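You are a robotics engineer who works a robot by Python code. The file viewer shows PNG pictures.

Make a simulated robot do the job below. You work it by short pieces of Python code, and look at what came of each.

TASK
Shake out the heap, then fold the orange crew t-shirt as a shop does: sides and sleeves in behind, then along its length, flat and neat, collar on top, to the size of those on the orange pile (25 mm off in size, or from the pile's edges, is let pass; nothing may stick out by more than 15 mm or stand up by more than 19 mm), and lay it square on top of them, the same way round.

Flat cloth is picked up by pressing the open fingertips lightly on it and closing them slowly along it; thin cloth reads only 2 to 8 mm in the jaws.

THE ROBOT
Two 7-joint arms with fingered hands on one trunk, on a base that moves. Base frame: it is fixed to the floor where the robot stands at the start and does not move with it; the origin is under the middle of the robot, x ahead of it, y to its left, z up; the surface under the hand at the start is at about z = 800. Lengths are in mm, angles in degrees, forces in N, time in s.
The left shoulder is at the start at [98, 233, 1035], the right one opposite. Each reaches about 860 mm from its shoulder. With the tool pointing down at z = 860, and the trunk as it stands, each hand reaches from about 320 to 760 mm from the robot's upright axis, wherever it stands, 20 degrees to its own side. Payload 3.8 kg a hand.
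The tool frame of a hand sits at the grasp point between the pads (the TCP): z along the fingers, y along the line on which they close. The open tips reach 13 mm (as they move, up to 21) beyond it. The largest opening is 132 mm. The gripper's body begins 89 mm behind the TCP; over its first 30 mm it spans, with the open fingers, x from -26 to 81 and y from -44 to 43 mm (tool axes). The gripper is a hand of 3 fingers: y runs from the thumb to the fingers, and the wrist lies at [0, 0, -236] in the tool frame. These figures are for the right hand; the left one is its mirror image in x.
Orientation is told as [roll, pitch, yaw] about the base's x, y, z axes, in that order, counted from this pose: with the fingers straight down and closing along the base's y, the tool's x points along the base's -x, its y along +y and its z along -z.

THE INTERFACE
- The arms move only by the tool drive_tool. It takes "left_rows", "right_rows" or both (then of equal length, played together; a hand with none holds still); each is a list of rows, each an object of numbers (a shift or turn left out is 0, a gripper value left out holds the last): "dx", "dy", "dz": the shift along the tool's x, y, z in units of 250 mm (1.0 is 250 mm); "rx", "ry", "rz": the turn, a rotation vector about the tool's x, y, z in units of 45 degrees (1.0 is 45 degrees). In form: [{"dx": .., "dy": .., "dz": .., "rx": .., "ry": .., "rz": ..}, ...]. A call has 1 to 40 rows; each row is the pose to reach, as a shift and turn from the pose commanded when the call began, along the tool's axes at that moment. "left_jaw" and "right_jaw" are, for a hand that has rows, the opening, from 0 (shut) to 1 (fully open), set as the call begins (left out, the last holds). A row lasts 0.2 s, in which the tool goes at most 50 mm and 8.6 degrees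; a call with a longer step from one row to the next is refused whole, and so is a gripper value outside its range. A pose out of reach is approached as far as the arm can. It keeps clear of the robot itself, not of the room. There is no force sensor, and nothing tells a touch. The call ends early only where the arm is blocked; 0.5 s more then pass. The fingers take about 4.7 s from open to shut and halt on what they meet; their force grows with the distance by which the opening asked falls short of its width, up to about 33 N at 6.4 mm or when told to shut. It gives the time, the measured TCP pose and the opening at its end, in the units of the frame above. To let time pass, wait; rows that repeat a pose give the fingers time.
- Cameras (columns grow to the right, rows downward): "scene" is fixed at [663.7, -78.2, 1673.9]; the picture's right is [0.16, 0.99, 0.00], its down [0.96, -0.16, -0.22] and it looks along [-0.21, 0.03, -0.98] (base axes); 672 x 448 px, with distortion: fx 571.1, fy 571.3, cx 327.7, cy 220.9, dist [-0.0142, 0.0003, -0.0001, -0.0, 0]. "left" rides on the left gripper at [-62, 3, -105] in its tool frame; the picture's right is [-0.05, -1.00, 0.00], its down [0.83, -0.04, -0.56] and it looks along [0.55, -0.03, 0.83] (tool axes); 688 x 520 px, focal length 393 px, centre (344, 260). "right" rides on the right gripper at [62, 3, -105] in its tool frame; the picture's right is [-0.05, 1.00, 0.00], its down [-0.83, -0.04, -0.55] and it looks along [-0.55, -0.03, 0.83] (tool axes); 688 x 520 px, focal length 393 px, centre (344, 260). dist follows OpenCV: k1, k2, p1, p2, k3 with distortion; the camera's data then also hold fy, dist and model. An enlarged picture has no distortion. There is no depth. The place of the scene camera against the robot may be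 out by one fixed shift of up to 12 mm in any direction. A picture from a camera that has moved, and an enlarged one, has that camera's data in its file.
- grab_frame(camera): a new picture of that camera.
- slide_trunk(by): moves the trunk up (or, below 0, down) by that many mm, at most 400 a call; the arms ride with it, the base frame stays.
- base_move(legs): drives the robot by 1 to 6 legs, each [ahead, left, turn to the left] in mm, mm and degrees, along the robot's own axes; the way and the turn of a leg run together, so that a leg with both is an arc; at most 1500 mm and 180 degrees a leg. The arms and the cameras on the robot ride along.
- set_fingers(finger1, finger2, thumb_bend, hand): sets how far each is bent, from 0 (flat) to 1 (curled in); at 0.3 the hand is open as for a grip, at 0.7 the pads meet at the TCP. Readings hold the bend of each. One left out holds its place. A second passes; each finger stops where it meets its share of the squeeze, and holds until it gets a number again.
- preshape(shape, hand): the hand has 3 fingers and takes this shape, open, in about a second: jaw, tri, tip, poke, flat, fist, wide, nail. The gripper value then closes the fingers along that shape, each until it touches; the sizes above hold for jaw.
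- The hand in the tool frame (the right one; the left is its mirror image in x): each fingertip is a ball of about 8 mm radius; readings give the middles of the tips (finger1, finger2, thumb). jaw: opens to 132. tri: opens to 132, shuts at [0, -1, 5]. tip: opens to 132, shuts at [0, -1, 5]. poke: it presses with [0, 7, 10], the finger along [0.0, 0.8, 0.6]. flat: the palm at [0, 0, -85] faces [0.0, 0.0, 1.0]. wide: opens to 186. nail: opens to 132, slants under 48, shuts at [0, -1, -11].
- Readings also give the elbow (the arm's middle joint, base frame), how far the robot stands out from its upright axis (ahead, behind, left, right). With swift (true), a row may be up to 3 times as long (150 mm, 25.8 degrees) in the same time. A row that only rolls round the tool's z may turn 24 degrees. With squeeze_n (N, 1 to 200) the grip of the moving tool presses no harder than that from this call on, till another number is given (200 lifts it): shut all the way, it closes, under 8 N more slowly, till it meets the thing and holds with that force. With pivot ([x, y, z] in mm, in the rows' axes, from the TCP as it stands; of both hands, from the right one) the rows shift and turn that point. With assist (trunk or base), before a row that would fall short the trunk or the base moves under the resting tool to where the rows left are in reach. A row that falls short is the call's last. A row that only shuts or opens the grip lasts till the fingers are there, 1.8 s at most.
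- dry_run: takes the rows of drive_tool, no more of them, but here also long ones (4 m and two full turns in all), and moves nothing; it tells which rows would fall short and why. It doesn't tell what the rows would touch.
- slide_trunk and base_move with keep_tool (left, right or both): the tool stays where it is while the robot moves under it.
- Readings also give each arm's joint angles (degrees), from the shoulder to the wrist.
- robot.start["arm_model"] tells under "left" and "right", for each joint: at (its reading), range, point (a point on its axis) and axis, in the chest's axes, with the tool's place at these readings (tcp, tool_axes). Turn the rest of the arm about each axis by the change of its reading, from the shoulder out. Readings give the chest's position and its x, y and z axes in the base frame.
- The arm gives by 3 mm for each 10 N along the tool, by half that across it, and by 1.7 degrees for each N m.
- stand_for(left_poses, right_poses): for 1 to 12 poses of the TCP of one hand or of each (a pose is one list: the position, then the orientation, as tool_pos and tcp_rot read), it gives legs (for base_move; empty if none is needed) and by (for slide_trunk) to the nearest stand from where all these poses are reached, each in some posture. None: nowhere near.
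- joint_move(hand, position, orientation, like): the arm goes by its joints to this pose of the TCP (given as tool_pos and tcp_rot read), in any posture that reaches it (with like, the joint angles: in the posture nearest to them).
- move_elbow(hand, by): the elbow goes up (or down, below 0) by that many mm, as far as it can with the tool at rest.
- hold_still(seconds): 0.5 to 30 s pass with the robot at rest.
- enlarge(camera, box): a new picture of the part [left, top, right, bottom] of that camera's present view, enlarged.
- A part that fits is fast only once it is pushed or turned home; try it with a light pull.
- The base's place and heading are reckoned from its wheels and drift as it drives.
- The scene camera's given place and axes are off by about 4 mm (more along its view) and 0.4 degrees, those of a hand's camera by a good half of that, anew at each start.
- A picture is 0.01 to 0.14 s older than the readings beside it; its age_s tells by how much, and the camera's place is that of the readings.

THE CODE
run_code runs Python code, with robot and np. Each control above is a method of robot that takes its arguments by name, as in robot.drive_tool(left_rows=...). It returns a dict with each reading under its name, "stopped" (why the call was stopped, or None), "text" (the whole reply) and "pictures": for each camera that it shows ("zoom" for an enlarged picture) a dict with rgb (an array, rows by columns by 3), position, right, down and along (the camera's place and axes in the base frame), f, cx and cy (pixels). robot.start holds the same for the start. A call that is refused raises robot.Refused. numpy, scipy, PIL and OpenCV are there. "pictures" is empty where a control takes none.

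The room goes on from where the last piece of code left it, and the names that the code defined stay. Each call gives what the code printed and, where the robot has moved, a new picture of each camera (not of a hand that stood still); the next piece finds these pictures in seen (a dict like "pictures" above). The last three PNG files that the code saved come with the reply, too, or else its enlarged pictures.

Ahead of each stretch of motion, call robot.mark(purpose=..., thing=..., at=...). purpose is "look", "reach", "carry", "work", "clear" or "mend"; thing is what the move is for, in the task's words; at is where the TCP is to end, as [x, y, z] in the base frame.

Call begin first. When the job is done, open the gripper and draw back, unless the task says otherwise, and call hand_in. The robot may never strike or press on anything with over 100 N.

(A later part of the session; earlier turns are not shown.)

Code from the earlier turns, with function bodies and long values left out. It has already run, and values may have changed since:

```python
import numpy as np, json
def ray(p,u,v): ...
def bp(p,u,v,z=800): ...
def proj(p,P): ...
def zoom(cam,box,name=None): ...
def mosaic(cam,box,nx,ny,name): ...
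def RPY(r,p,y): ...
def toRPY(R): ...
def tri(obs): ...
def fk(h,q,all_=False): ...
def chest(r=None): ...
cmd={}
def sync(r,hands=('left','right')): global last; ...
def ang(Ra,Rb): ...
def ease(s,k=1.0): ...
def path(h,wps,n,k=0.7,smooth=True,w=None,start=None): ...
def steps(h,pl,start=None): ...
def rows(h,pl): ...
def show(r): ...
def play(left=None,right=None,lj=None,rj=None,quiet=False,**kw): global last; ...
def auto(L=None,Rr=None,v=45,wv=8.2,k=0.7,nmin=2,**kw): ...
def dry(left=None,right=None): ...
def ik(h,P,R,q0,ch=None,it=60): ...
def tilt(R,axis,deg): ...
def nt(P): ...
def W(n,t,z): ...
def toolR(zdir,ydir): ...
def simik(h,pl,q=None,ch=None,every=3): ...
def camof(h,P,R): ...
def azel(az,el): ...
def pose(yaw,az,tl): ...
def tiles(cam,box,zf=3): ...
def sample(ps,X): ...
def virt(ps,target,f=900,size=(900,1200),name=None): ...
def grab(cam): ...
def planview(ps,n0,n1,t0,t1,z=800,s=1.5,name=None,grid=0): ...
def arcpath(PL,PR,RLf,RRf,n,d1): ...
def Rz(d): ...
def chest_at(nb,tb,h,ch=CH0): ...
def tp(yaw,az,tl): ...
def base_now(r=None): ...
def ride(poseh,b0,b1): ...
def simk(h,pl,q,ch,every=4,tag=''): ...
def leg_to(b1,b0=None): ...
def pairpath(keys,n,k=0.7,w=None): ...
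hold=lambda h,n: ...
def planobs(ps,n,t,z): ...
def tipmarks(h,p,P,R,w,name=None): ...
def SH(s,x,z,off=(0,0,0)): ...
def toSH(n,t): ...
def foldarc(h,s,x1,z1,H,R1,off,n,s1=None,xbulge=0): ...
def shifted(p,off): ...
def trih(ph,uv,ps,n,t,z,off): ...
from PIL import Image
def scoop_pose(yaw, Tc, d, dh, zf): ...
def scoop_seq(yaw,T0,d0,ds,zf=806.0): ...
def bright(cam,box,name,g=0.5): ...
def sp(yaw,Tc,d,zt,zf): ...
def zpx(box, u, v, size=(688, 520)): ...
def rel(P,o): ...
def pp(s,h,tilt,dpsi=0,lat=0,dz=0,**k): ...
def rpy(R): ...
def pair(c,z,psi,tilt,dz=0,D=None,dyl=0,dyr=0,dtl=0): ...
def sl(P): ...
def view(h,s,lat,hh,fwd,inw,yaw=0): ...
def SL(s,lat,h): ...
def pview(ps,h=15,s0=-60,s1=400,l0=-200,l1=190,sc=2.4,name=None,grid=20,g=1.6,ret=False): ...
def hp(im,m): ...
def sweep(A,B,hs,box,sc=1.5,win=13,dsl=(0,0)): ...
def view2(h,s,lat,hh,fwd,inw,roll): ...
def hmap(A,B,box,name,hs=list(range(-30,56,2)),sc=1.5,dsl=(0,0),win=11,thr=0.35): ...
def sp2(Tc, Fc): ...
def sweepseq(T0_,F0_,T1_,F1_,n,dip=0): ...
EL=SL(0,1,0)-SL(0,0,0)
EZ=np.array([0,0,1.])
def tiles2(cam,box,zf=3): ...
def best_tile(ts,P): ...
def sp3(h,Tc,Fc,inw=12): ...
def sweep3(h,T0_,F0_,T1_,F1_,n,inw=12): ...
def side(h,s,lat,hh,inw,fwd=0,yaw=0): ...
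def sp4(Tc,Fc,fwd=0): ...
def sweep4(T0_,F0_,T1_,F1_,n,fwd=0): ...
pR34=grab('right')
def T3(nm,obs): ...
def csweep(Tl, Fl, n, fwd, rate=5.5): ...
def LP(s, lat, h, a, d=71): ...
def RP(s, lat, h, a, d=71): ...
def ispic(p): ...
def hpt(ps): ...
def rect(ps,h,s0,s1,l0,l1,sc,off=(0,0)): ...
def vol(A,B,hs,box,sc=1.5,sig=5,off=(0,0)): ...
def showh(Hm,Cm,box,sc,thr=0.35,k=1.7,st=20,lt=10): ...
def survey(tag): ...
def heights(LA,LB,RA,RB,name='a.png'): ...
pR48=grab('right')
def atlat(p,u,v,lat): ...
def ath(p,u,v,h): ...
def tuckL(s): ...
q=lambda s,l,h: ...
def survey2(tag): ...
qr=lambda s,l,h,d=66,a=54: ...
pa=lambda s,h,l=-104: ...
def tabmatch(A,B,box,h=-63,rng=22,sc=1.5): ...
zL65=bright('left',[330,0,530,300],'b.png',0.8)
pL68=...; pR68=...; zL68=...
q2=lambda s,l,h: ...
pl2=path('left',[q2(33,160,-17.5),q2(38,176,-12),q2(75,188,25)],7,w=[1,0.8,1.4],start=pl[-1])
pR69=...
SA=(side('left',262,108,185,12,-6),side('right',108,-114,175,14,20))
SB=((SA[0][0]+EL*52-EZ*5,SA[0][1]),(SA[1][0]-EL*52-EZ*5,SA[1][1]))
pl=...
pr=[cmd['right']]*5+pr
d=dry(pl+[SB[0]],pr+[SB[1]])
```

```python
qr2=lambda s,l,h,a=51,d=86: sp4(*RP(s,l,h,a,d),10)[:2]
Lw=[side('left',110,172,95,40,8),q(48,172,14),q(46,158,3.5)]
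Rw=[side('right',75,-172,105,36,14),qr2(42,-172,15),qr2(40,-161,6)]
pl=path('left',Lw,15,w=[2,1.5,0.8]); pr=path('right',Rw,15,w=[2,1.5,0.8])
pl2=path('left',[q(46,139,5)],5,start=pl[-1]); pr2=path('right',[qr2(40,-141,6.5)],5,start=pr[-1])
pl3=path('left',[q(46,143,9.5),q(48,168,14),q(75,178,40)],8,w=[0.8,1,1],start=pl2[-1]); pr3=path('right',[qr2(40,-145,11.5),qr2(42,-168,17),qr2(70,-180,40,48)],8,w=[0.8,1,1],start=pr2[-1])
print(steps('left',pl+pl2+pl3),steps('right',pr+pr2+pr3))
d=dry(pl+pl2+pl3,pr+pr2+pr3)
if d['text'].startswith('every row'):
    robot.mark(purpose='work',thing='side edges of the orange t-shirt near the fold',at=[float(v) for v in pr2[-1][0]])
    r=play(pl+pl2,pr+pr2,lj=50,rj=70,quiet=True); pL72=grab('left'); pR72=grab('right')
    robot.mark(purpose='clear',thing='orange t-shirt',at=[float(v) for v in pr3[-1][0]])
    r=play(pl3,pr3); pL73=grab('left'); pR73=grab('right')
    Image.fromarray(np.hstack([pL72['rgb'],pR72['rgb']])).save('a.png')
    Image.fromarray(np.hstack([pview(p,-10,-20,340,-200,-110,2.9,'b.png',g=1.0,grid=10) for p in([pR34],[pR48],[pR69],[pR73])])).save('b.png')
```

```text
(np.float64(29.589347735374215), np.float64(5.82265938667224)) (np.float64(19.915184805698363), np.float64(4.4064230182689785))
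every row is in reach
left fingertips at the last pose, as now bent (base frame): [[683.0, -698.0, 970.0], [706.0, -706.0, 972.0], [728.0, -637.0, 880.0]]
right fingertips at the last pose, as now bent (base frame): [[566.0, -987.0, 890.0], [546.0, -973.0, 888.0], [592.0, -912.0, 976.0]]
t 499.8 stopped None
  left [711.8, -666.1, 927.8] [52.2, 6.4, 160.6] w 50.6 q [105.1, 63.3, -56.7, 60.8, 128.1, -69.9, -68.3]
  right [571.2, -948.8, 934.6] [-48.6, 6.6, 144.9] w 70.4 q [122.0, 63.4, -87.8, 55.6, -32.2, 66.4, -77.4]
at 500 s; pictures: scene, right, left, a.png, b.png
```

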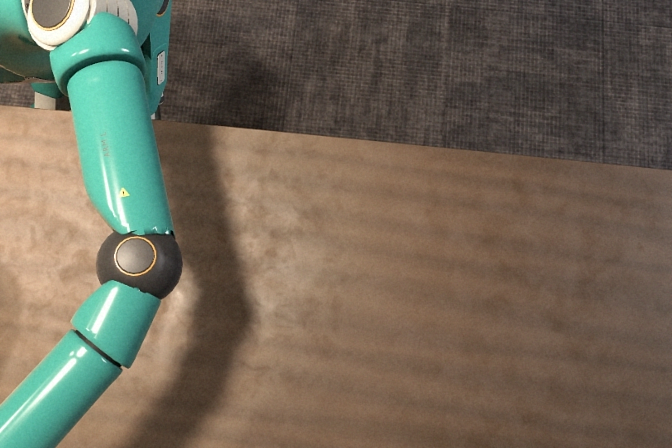

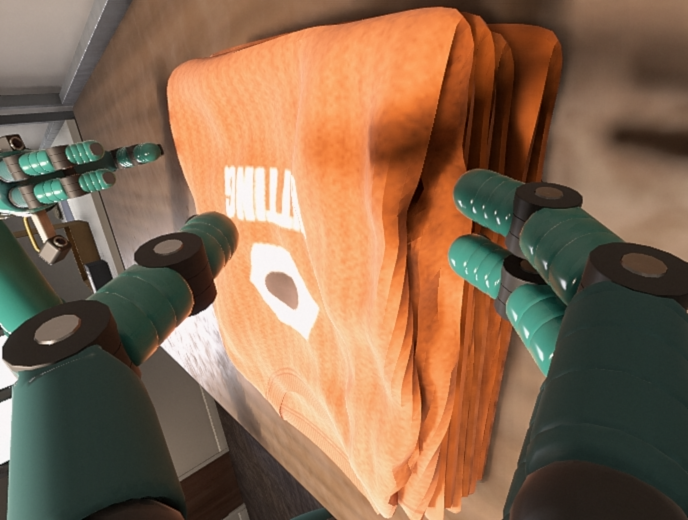

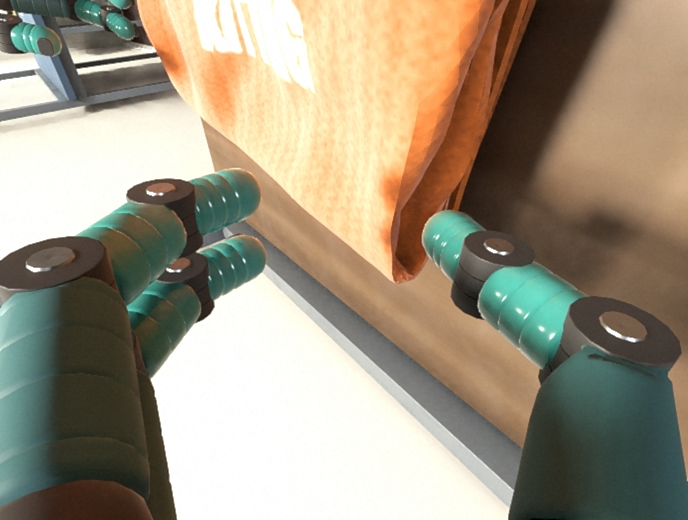

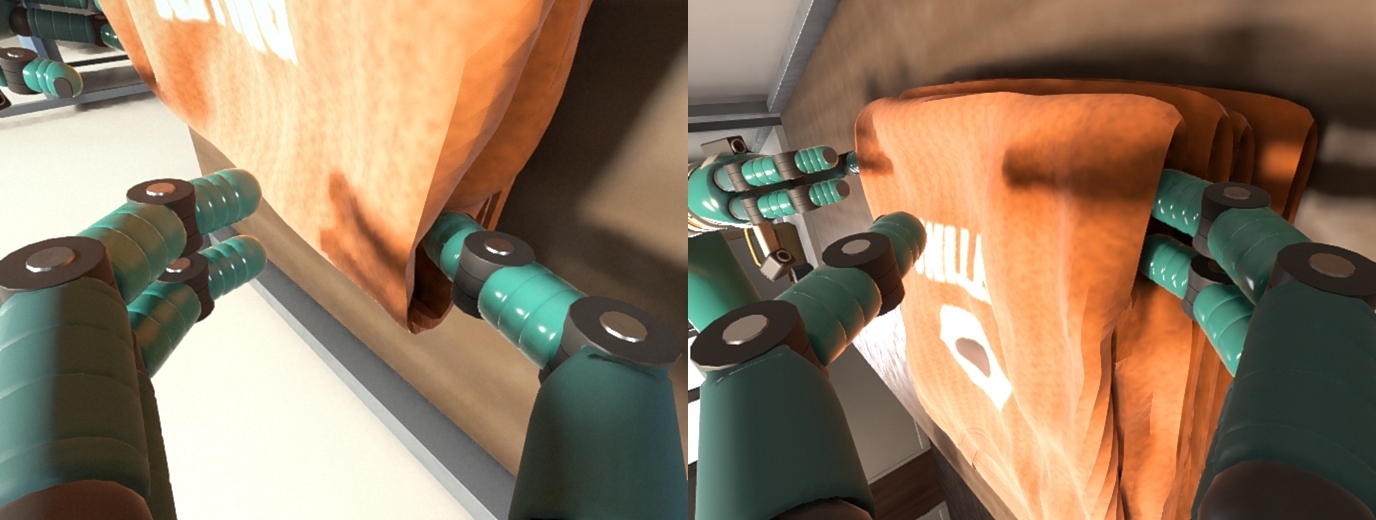

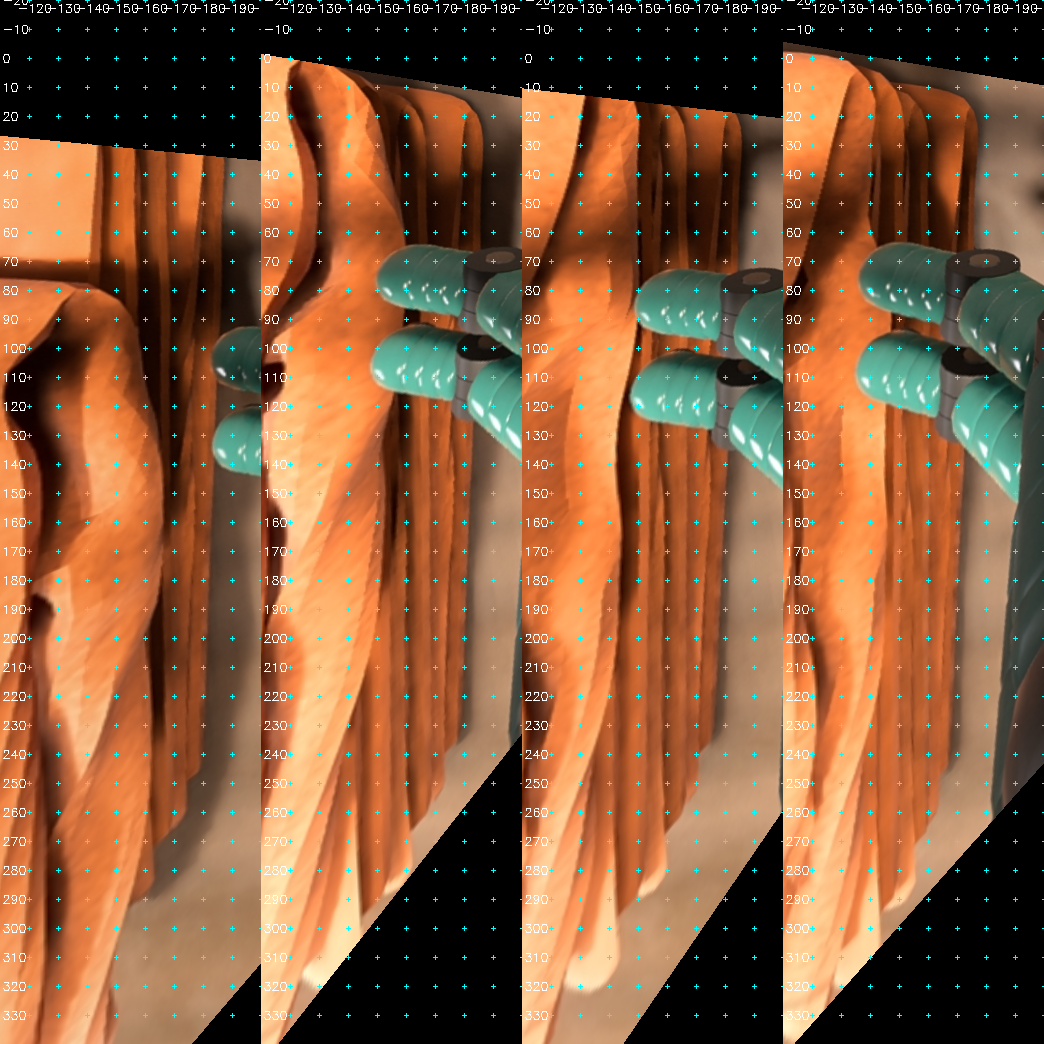

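```python
SA=(side('left',270,108,195,12,-8),side('right',110,-114,180,14,19))
SB=((SA[0][0]+EL*52,SA[0][1]),(SA[1][0]-EL*52,SA[1][1]))
pl=path('left',[side('left',150,158,140,34,4),SA[0]],12,w=[1,1.3]); pr=path('right',[side('right',90,-150,130,34,13),SA[1]],12,w=[1,1.3])
print(steps('left',pl),steps('right',pr))
d=dry(pl+[SB[0]],pr+[SB[1]])
if d['text'].startswith('every row'):
    robot.mark(purpose='clear',thing='orange t-shirt',at=[float(v) for v in SB[0][0]])
    r=play(pl,pr,lj=110,rj=110); survey2('74'); tR74+=tiles('right',[130,400,400,520],3)
    r=play(path('left',[SB[0]],3),path('right',[SB[1]],3)); survey2('75'); tR75+=tiles('right',[130,400,400,520],3)
    res=heights(tL74,tL75,tR74,tR75,'b.png'); Image.open('b.png').save('b.png')
    Image.fromarray(np.hstack([pview(tL75,0,-30,380,60,180,2.8,'a.png',g=1.1,grid=10),pview(tL74,0,-30,380,100,170,2.8,'a.png',g=1.1,grid=10),pview(tR74,0,-30,380,-180,-110,2.8,'a.png',g=1.1,grid=10),pview(tR75,0,-30,380,-185,-65,2.8,'a.png',g=1.1,grid=10)])).save('a.png')
```

```text
(np.float64(26.380948761909398), np.float64(4.893848700755919)) (np.float64(13.286116100969334), np.float64(4.1846330601511434))
every row is in reach
left fingertips at the last pose, as now bent (base frame): [[513.0, -602.0, 1058.0], [534.0, -613.0, 1055.0], [553.0, -549.0, 1044.0]]
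right fingertips at the last pose, as now bent (base frame): [[525.0, -984.0, 1029.0], [506.0, -973.0, 1022.0], [551.0, -902.0, 1046.0]]
t 502.7 stopped None
  left [515.4, -624.6, 1054.5] [12.1, -7.6, 151.6] w 110.2 q [137.3, 60.4, -68.2, 82.0, 122.7, -105.8, -27.5]
  right [555.5, -894.8, 1039.9] [-14.0, 18.5, 150.1] w 110.0 q [150.8, 57.8, -101.2, 69.7, -61.2, 74.2, -49.4]
t 503.8 stopped None
  left [538.6, -577.4, 1054.4] [12.1, -7.5, 151.6] w 110.2 q [134.7, 67.2, -66.5, 84.3, 122.6, -108.2, -31.5]
  right [531.0, -941.2, 1039.7] [-14.1, 18.5, 150.1] w 110.0 q [150.3, 63.9, -102.0, 71.1, -60.9, 75.0, -54.4]
off 0 0.89 table -70.0 0.86
off 0 0.85 table -70.0 0.93
pct 10,50,75,90,99,99.9 [-1.5 13.5 19.5 22.5 28.5 36. ]
at 504 s; pictures: scene, right, left, b.png, a.png
```

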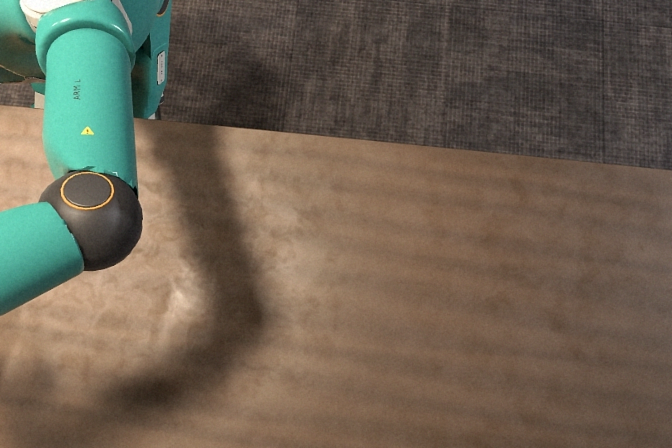

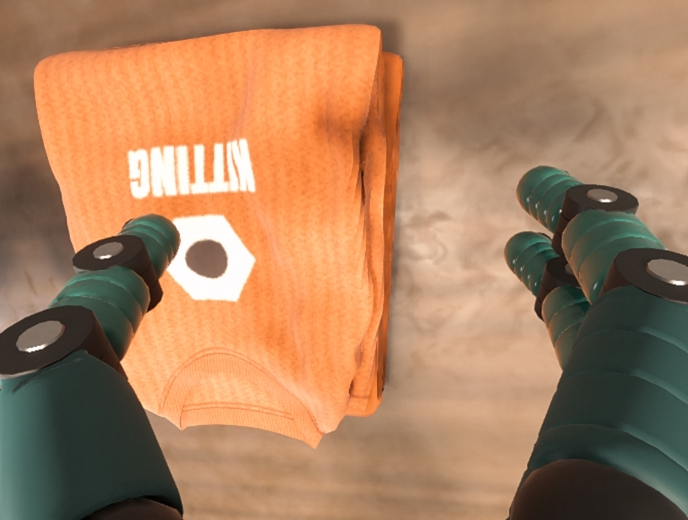

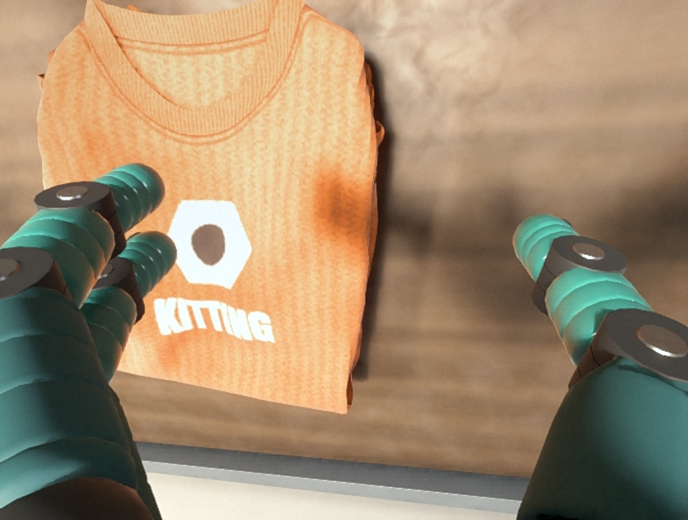

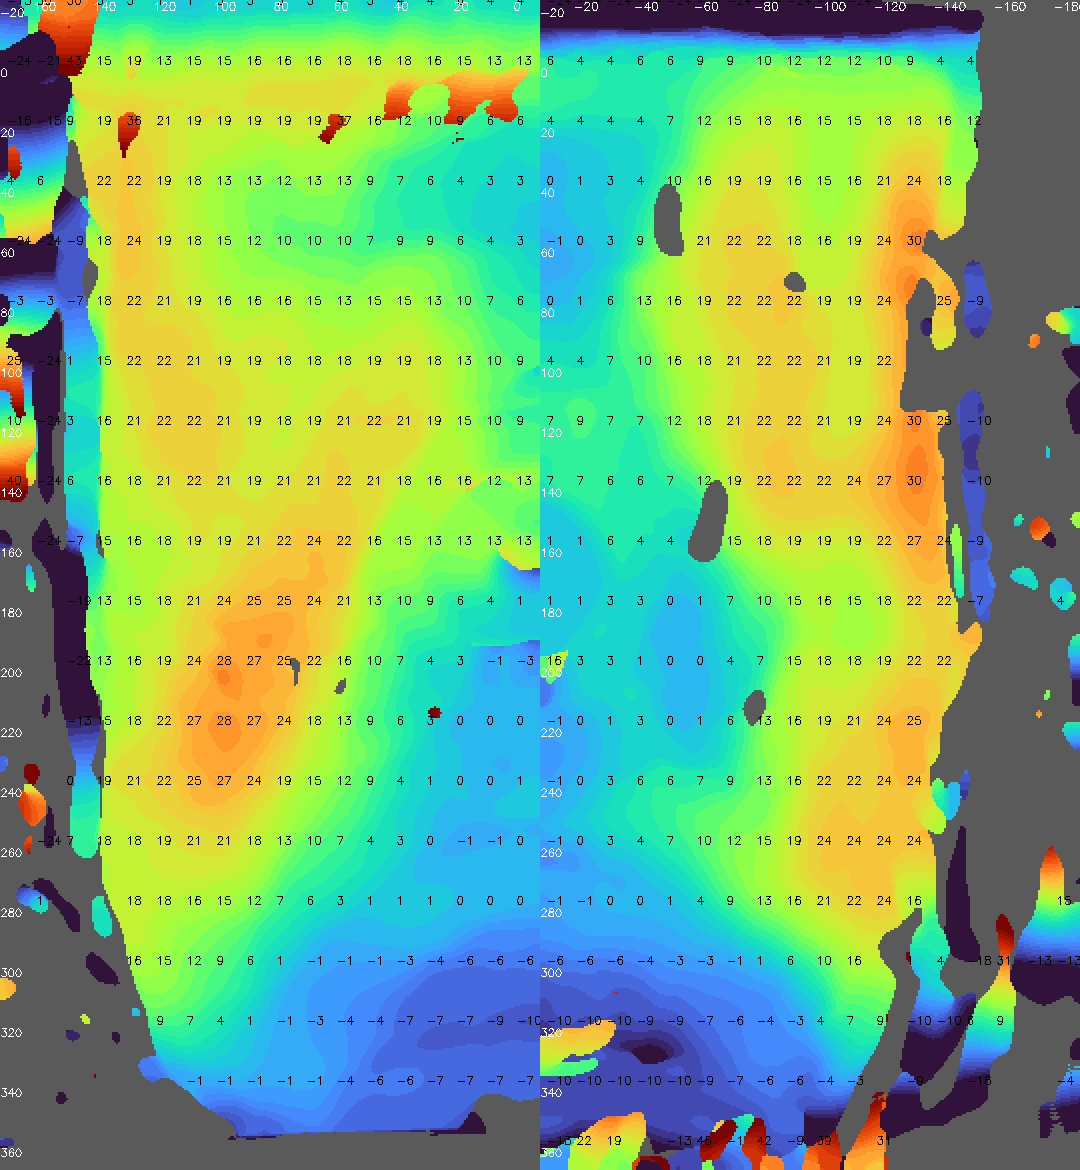

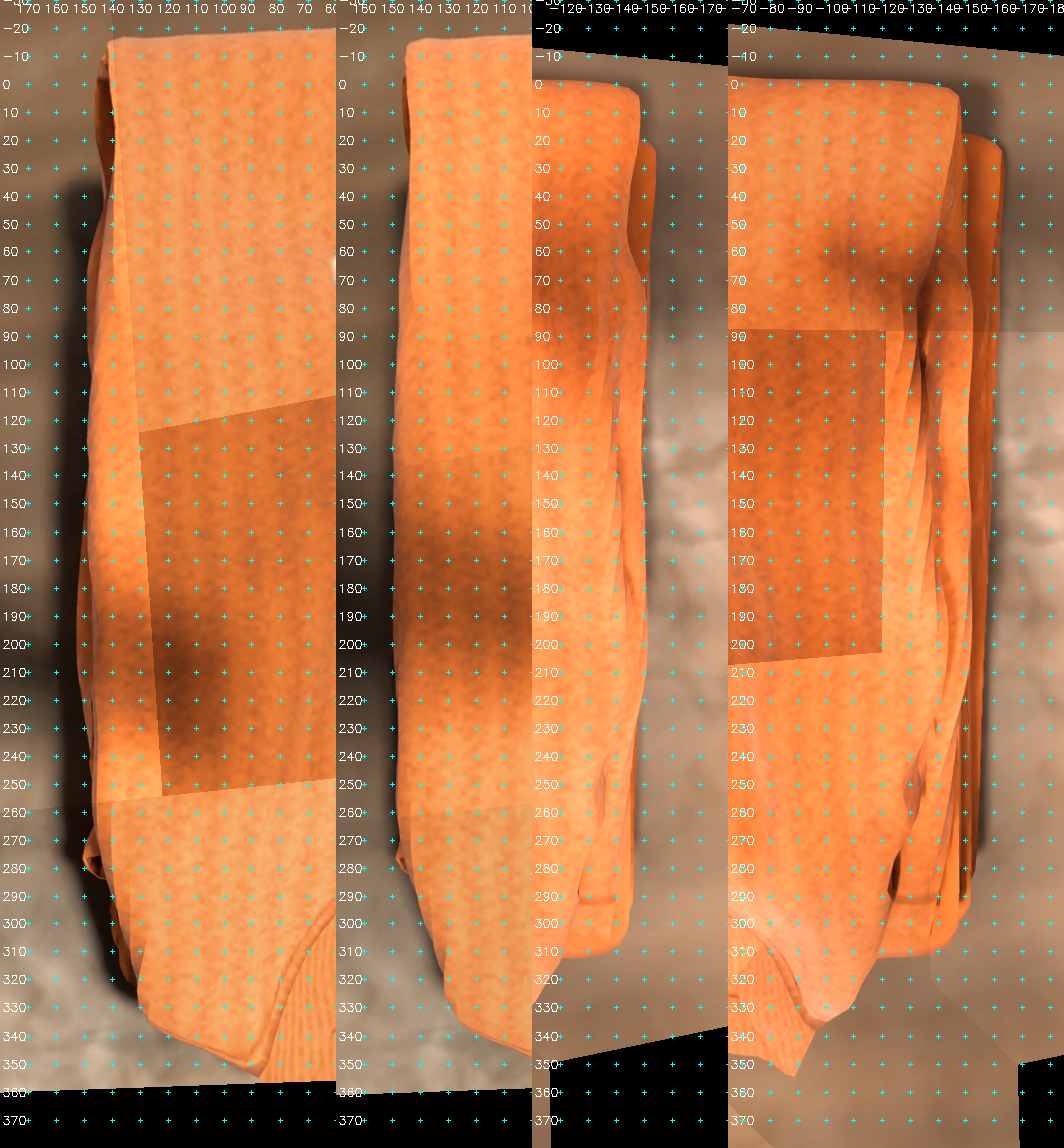

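```python
pb_=lambda s,h,l=-64: side('right',s,l,h,6,3)
Rw=[side('right',130,-85,105,8,7),pb_(134,64,-63),pb_(134,33,-66)]
Lw=[side('left',222,162,105,5,0),side('left',211,160,62,1,2),side('left',211,160,22,1,2)]
pr=path('right',Rw,13,w=[1.5,1,1.1]); pl=path('left',Lw,13,w=[1.5,1,1.1])
pr2=path('right',[pb_(132,62,-65),pb_(99,62,-62),pb_(97,33,-65)],9,w=[1,0.7,1.1],start=pr[-1])
pr3=path('right',[pb_(95,62,-65),pb_(62,62,-63),pb_(60,32,-66)],9,w=[1,0.7,1.1],start=pr2[-1])
pl2=path('left',[side('left',211,160,70,1,2),SB[0]],18,w=[1,2.5],start=pl[-1])
print(steps('right',pr+pr2+pr3),steps('left',pl+pl2))
pr4=path('right',[pb_(60,75,-66),SA[1]],10,w=[1,1.8],start=pr3[-1]); pl4=path('left',[SA[0]],10,start=pl2[-1])
d=dry(pl+pl2+pl4,pr+pr2+pr3+pr4)
if d['text'].startswith('every row'):
    robot.mark(purpose='work',thing='top of the orange t-shirt',at=[float(v) for v in pr3[-1][0]])
    pl2=path('left',[side('left',211,160,70,1,2),SA[0]],18,w=[1,2.5],start=pl[-1])
    r=play(pl+pl2,pr+pr2+pr3,quiet=True)
    robot.mark(purpose='clear',thing='orange t-shirt',at=[float(v) for v in SB[1][0]])
    r=play(None,pr4); survey2('76'); tR76+=tiles('right',[130,400,400,520],3)
    r=play(path('left',[SB[0]],3),path('right',[SB[1]],3)); survey2('77'); tR77+=tiles('right',[130,400,400,520],3)
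    res=heights(tL76,tL77,tR76,tR77,'b.png'); Image.open('b.png').save('b.png')
    Image.fromarray(np.hstack([pview(tL77,0,-30,380,60,180,2.8,'a.png',g=1.1,grid=10),pview(tL76,0,-30,380,100,170,2.8,'a.png',g=1.1,grid=10),pview(tR76,0,-30,380,-180,-110,2.8,'a.png',g=1.1,grid=10),pview(tR77,0,-30,380,-185,-65,2.8,'a.png',g=1.1,grid=10)])).save('a.png')
```

```text
(np.float64(25.110342191355127), np.float64(2.98410105704347)) (np.float64(21.353688095328295), np.float64(2.4187211400104793))
right hand would fall short: row 26, 27, 28, 29, 30, 31, 32, 33, 34 (row 26: the arm is stretched; short by 6.0 mm and 0.0 degrees; another posture of the arm reaches the last pose; with assist the robot looks for a place from which the rows are in reach)
left fingertips at the last pose, as now bent (base frame): [[476.0, -674.0, 1064.0], [497.0, -686.0, 1061.0], [542.0, -568.0, 1036.0]]
right fingertips at the last pose, as now bent (base frame): [[541.0, -956.0, 1024.0], [521.0, -944.0, 1017.0], [584.0, -838.0, 1050.0]]
at 504 s; pictures: scene
```

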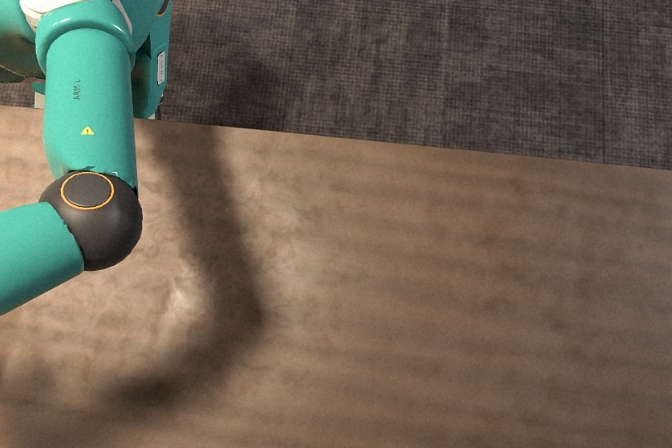

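```python
pb_=lambda s,h,l=-64,f=6: side('right',s,l,h,6,f)
Rw=[side('right',130,-85,105,8,9),pb_(134,64,-63),pb_(134,33.5,-66)]
pr=path('right',Rw,13,w=[1.5,1,1.1])
pr2=path('right',[pb_(132,62,-65),pb_(100,62,-62,8),pb_(98,34,-65,8)],9,w=[1,0.7,1.1],start=pr[-1])
pr3=path('right',[pb_(96,62,-65,9),pb_(65,62,-63,12),pb_(63,33,-66,12)],9,w=[1,0.7,1.1],start=pr2[-1])
pl2=path('left',[side('left',211,160,70,1,2),SA[0]],18,w=[1,2.5],start=pl[-1])
pr4=path('right',[pb_(66,72,-67,13),SA[1]],10,w=[1,1.8],start=pr3[-1])
d=dry(pl+pl2+[pl2[-1]]*10,pr+pr2+pr3+pr4)
if d['text'].startswith('every row'):
    robot.mark(purpose='work',thing='top of the orange t-shirt',at=[float(v) for v in pr3[-1][0]])
    r=play(pl+pl2,pr+pr2+pr3,quiet=True)
    robot.mark(purpose='clear',thing='orange t-shirt',at=[float(v) for v in SB[1][0]])
    r=play(None,pr4); survey2('76'); tR76+=tiles('right',[130,400,400,520],3)
    r=play(path('left',[SB[0]],3),path('right',[SB[1]],3)); survey2('77'); tR77+=tiles('right',[130,400,400,520],3)
    res=heights(tL76,tL77,tR76,tR77,'b.png'); Image.open('b.png').save('b.png')
    Image.fromarray(np.hstack([pview(tL77,0,-30,380,60,180,2.8,'a.png',g=1.1,grid=10),pview(tL76,0,-30,380,100,170,2.8,'a.png',g=1.1,grid=10),pview(tR76,0,-30,380,-180,-110,2.8,'a.png',g=1.1,grid=10),pview(tR77,0,-30,380,-185,-65,2.8,'a.png',g=1.1,grid=10)])).save('a.png')
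```

```text
every row is in reach
left fingertips at the last pose, as now bent (base frame): [[476.0, -674.0, 1064.0], [497.0, -686.0, 1061.0], [542.0, -568.0, 1036.0]]
right fingertips at the last pose, as now bent (base frame): [[541.0, -956.0, 1024.0], [521.0, -944.0, 1017.0], [584.0, -838.0, 1050.0]]
t 512.9 stopped None
  left [514.8, -624.0, 1054.7] [11.9, -7.8, 151.7] w 110.2 q [136.7, 60.1, -67.2, 82.0, 122.4, -106.4, -26.9]
  right [555.6, -894.9, 1039.8] [-13.9, 18.5, 150.1] w 110.9 q [151.0, 57.8, -101.5, 69.8, -61.2, 74.2, -49.4]
t 514.0 stopped None
  left [539.3, -577.7, 1054.7] [11.9, -7.8, 151.7] w 110.2 q [135.4, 67.0, -67.2, 83.8, 122.8, -108.4, -31.6]
  right [531.4, -941.4, 1039.7] [-13.8, 18.4, 150.1] w 110.9 q [149.9, 63.7, -101.0, 70.7, -61.6, 75.7, -54.2]
off 0 0.91 table -69.0 0.86
off -0.5 0.87 table -71.0 0.95
pct 10,50,75,90,99,99.9 [ 0.  15.  21.  24.  28.5 39. ]
at 514 s; pictures: scene, b.png, a.png
```

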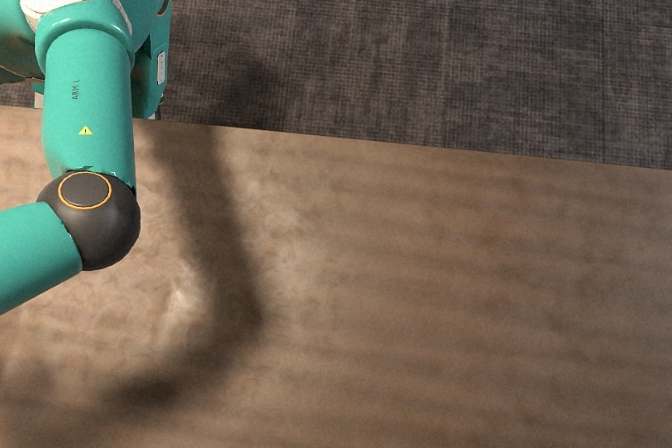

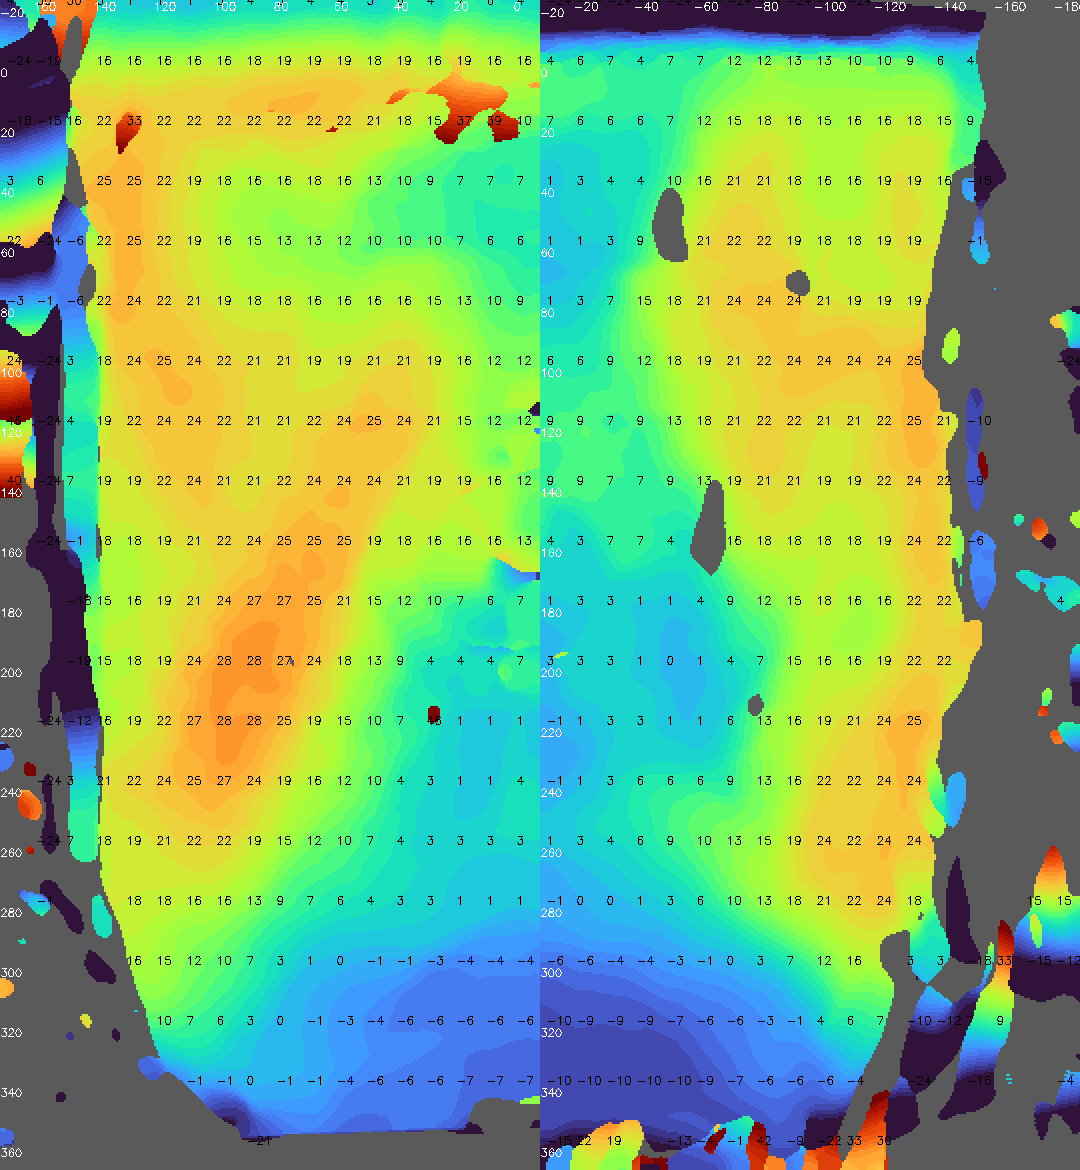

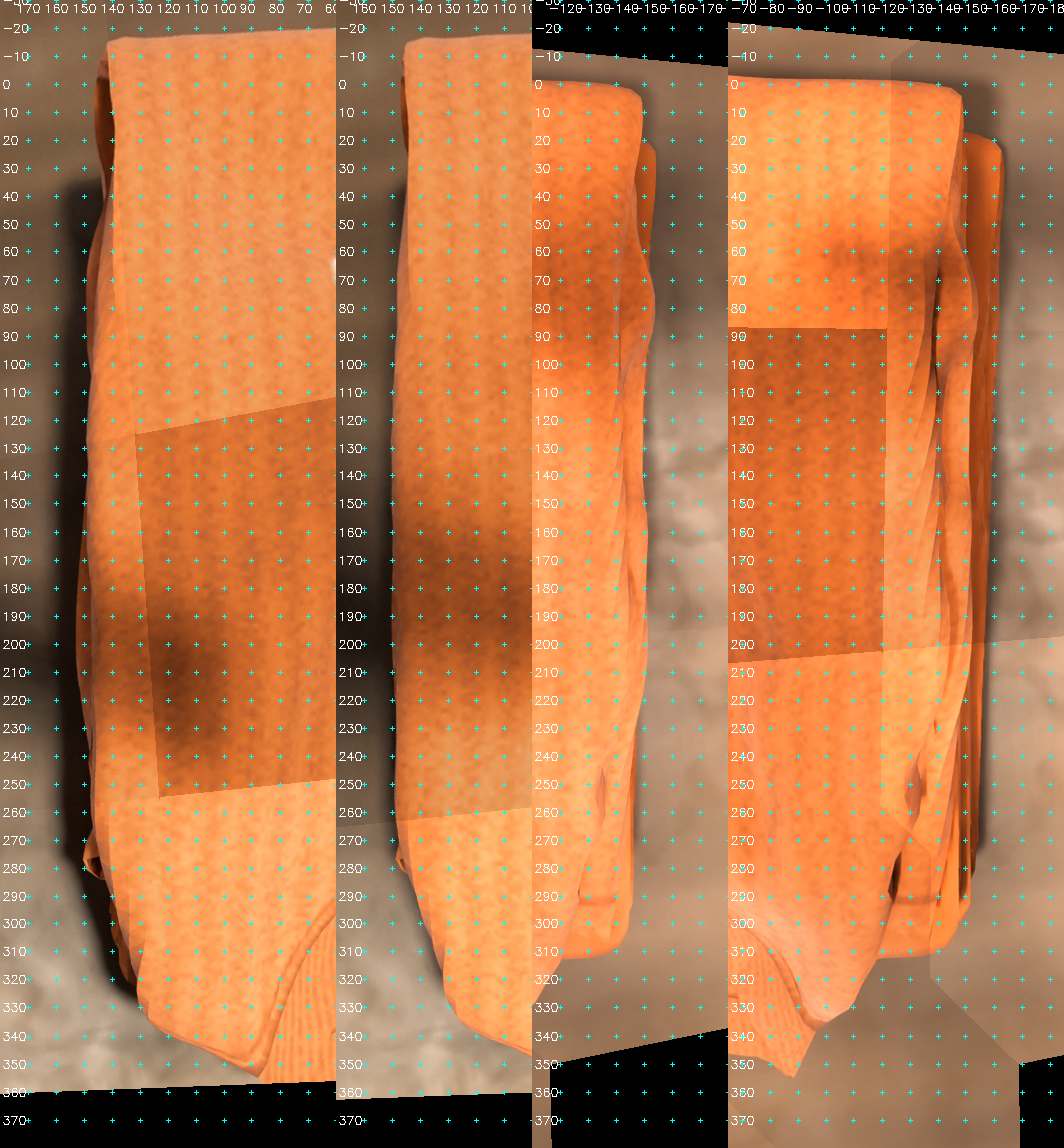

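```python
fR=grab('right'); fL=grab('left')
zt=bright('right',[140,380,360,470],'c.png',1.0)
A_=pview(tR76,-8,300,400,-130,130,3,'a.png',g=1.1,grid=10); B_=pview(tR77,-8,300,400,-130,130,3,'a.png',g=1.1,grid=10)
C_=pview([fL],-8,300,400,-130,130,3,'a.png',g=1.1,grid=10); D_=pview([fR],12,-40,60,-160,100,3,'a.png',g=1.1,grid=10)
Image.fromarray(np.vstack([A_,B_,C_,D_])).save('a.png'); Image.fromarray(np.hstack([fL['rgb'],fR['rgb']])).save('b.png')
print(sl(np.array(fR['position'])),sl(np.array(fL['position'])),[sl(cmd[h][0]) for h in('left','right')])
```

```text
[  83. -195.  295.] [317. 180. 305.] [array([270., 160., 195.]), array([ 110., -166.,  180.])]
at 514 s; pictures: c.png, a.png, b.png
```

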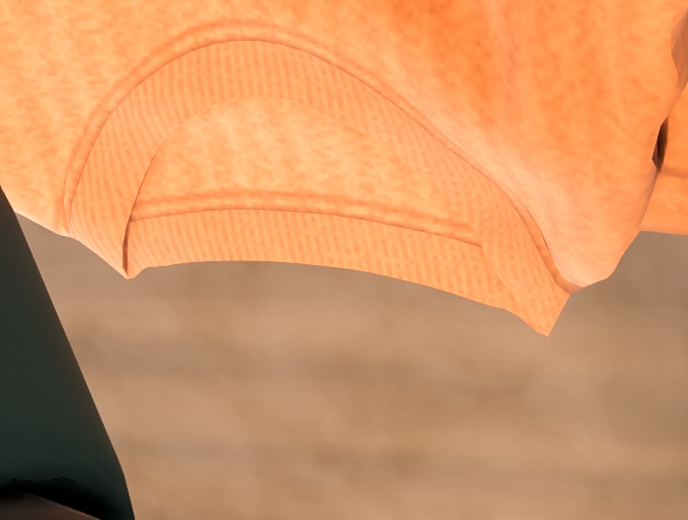

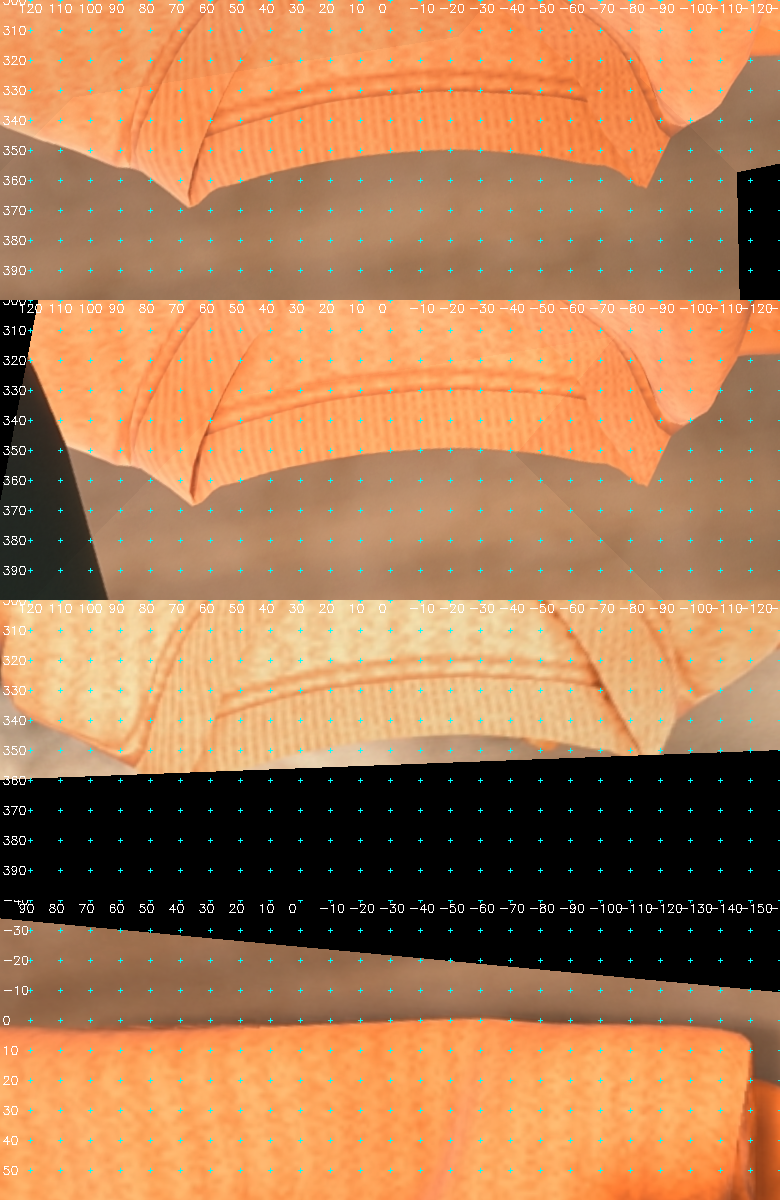

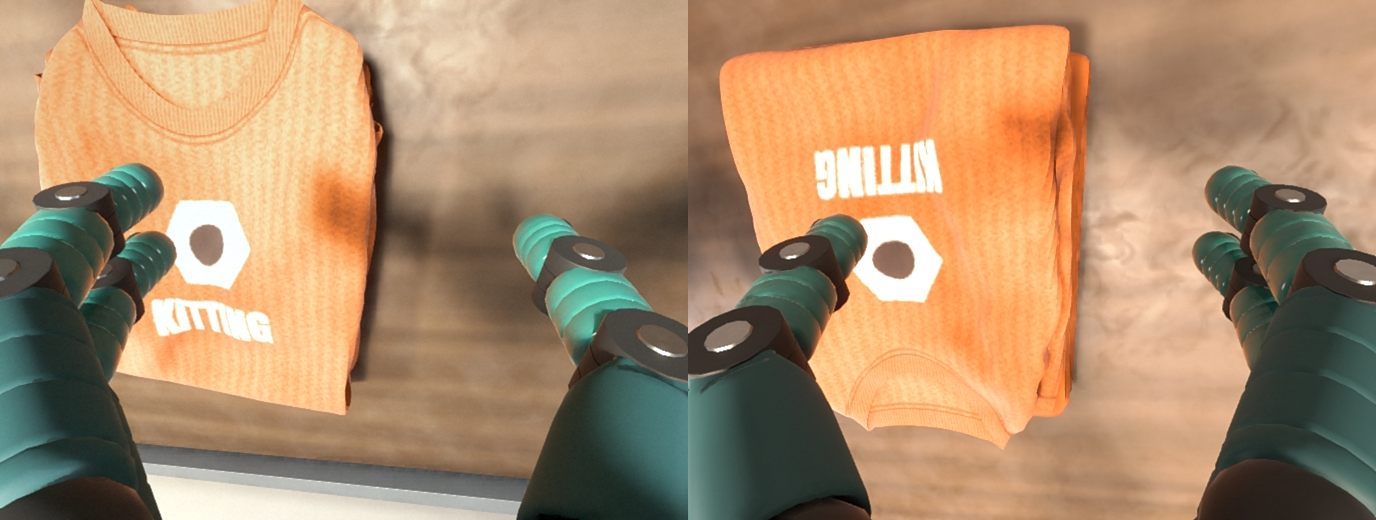

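```python
EL_=side('left',310,215,235,14,-6); ER_=side('right',175,-220,230,16,12)
pl=path('left',[EL_],6); pr=path('right',[ER_],6)
d=dry(pl,pr)
if d['text'].startswith('every row'):
    robot.mark(purpose='clear',thing='orange t-shirt',at=[float(v) for v in ER_[0]])
    r=play(pl,pr,lj=132,rj=132)
```

```text
every row is in reach
left fingertips at the last pose, as now bent (base frame): [[490.0, -561.0, 1106.0], [511.0, -572.0, 1104.0], [556.0, -456.0, 1074.0]]
right fingertips at the last pose, as now bent (base frame): [[434.0, -1018.0, 1070.0], [414.0, -1007.0, 1066.0], [477.0, -903.0, 1103.0]]
t 515.8 stopped None
  left [528.9, -511.0, 1094.5] [13.8, -5.7, 151.6] w 132.0 q [136.7, 77.4, -62.7, 89.7, 127.2, -112.5, -31.7]
  right [448.8, -958.5, 1089.7] [-16.2, 11.3, 150.6] w 132.0 q [153.3, 72.8, -96.5, 72.5, -56.7, 90.0, -56.5]
at 516 s; pictures: scene, right, left
```

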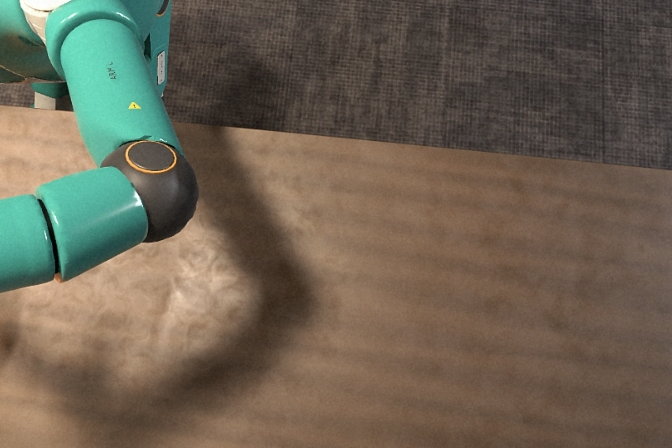

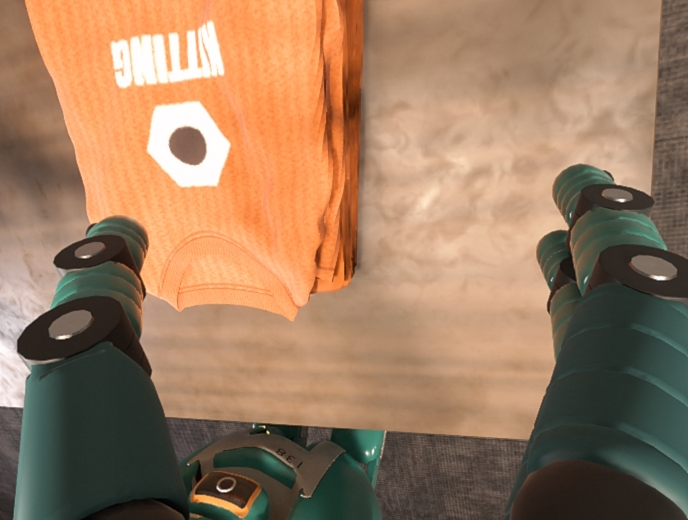

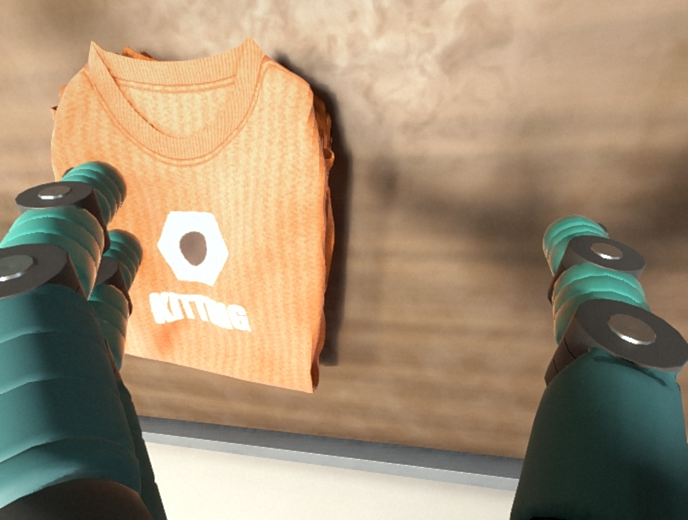

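Request:
hand_in()

```text
Handed in.
```

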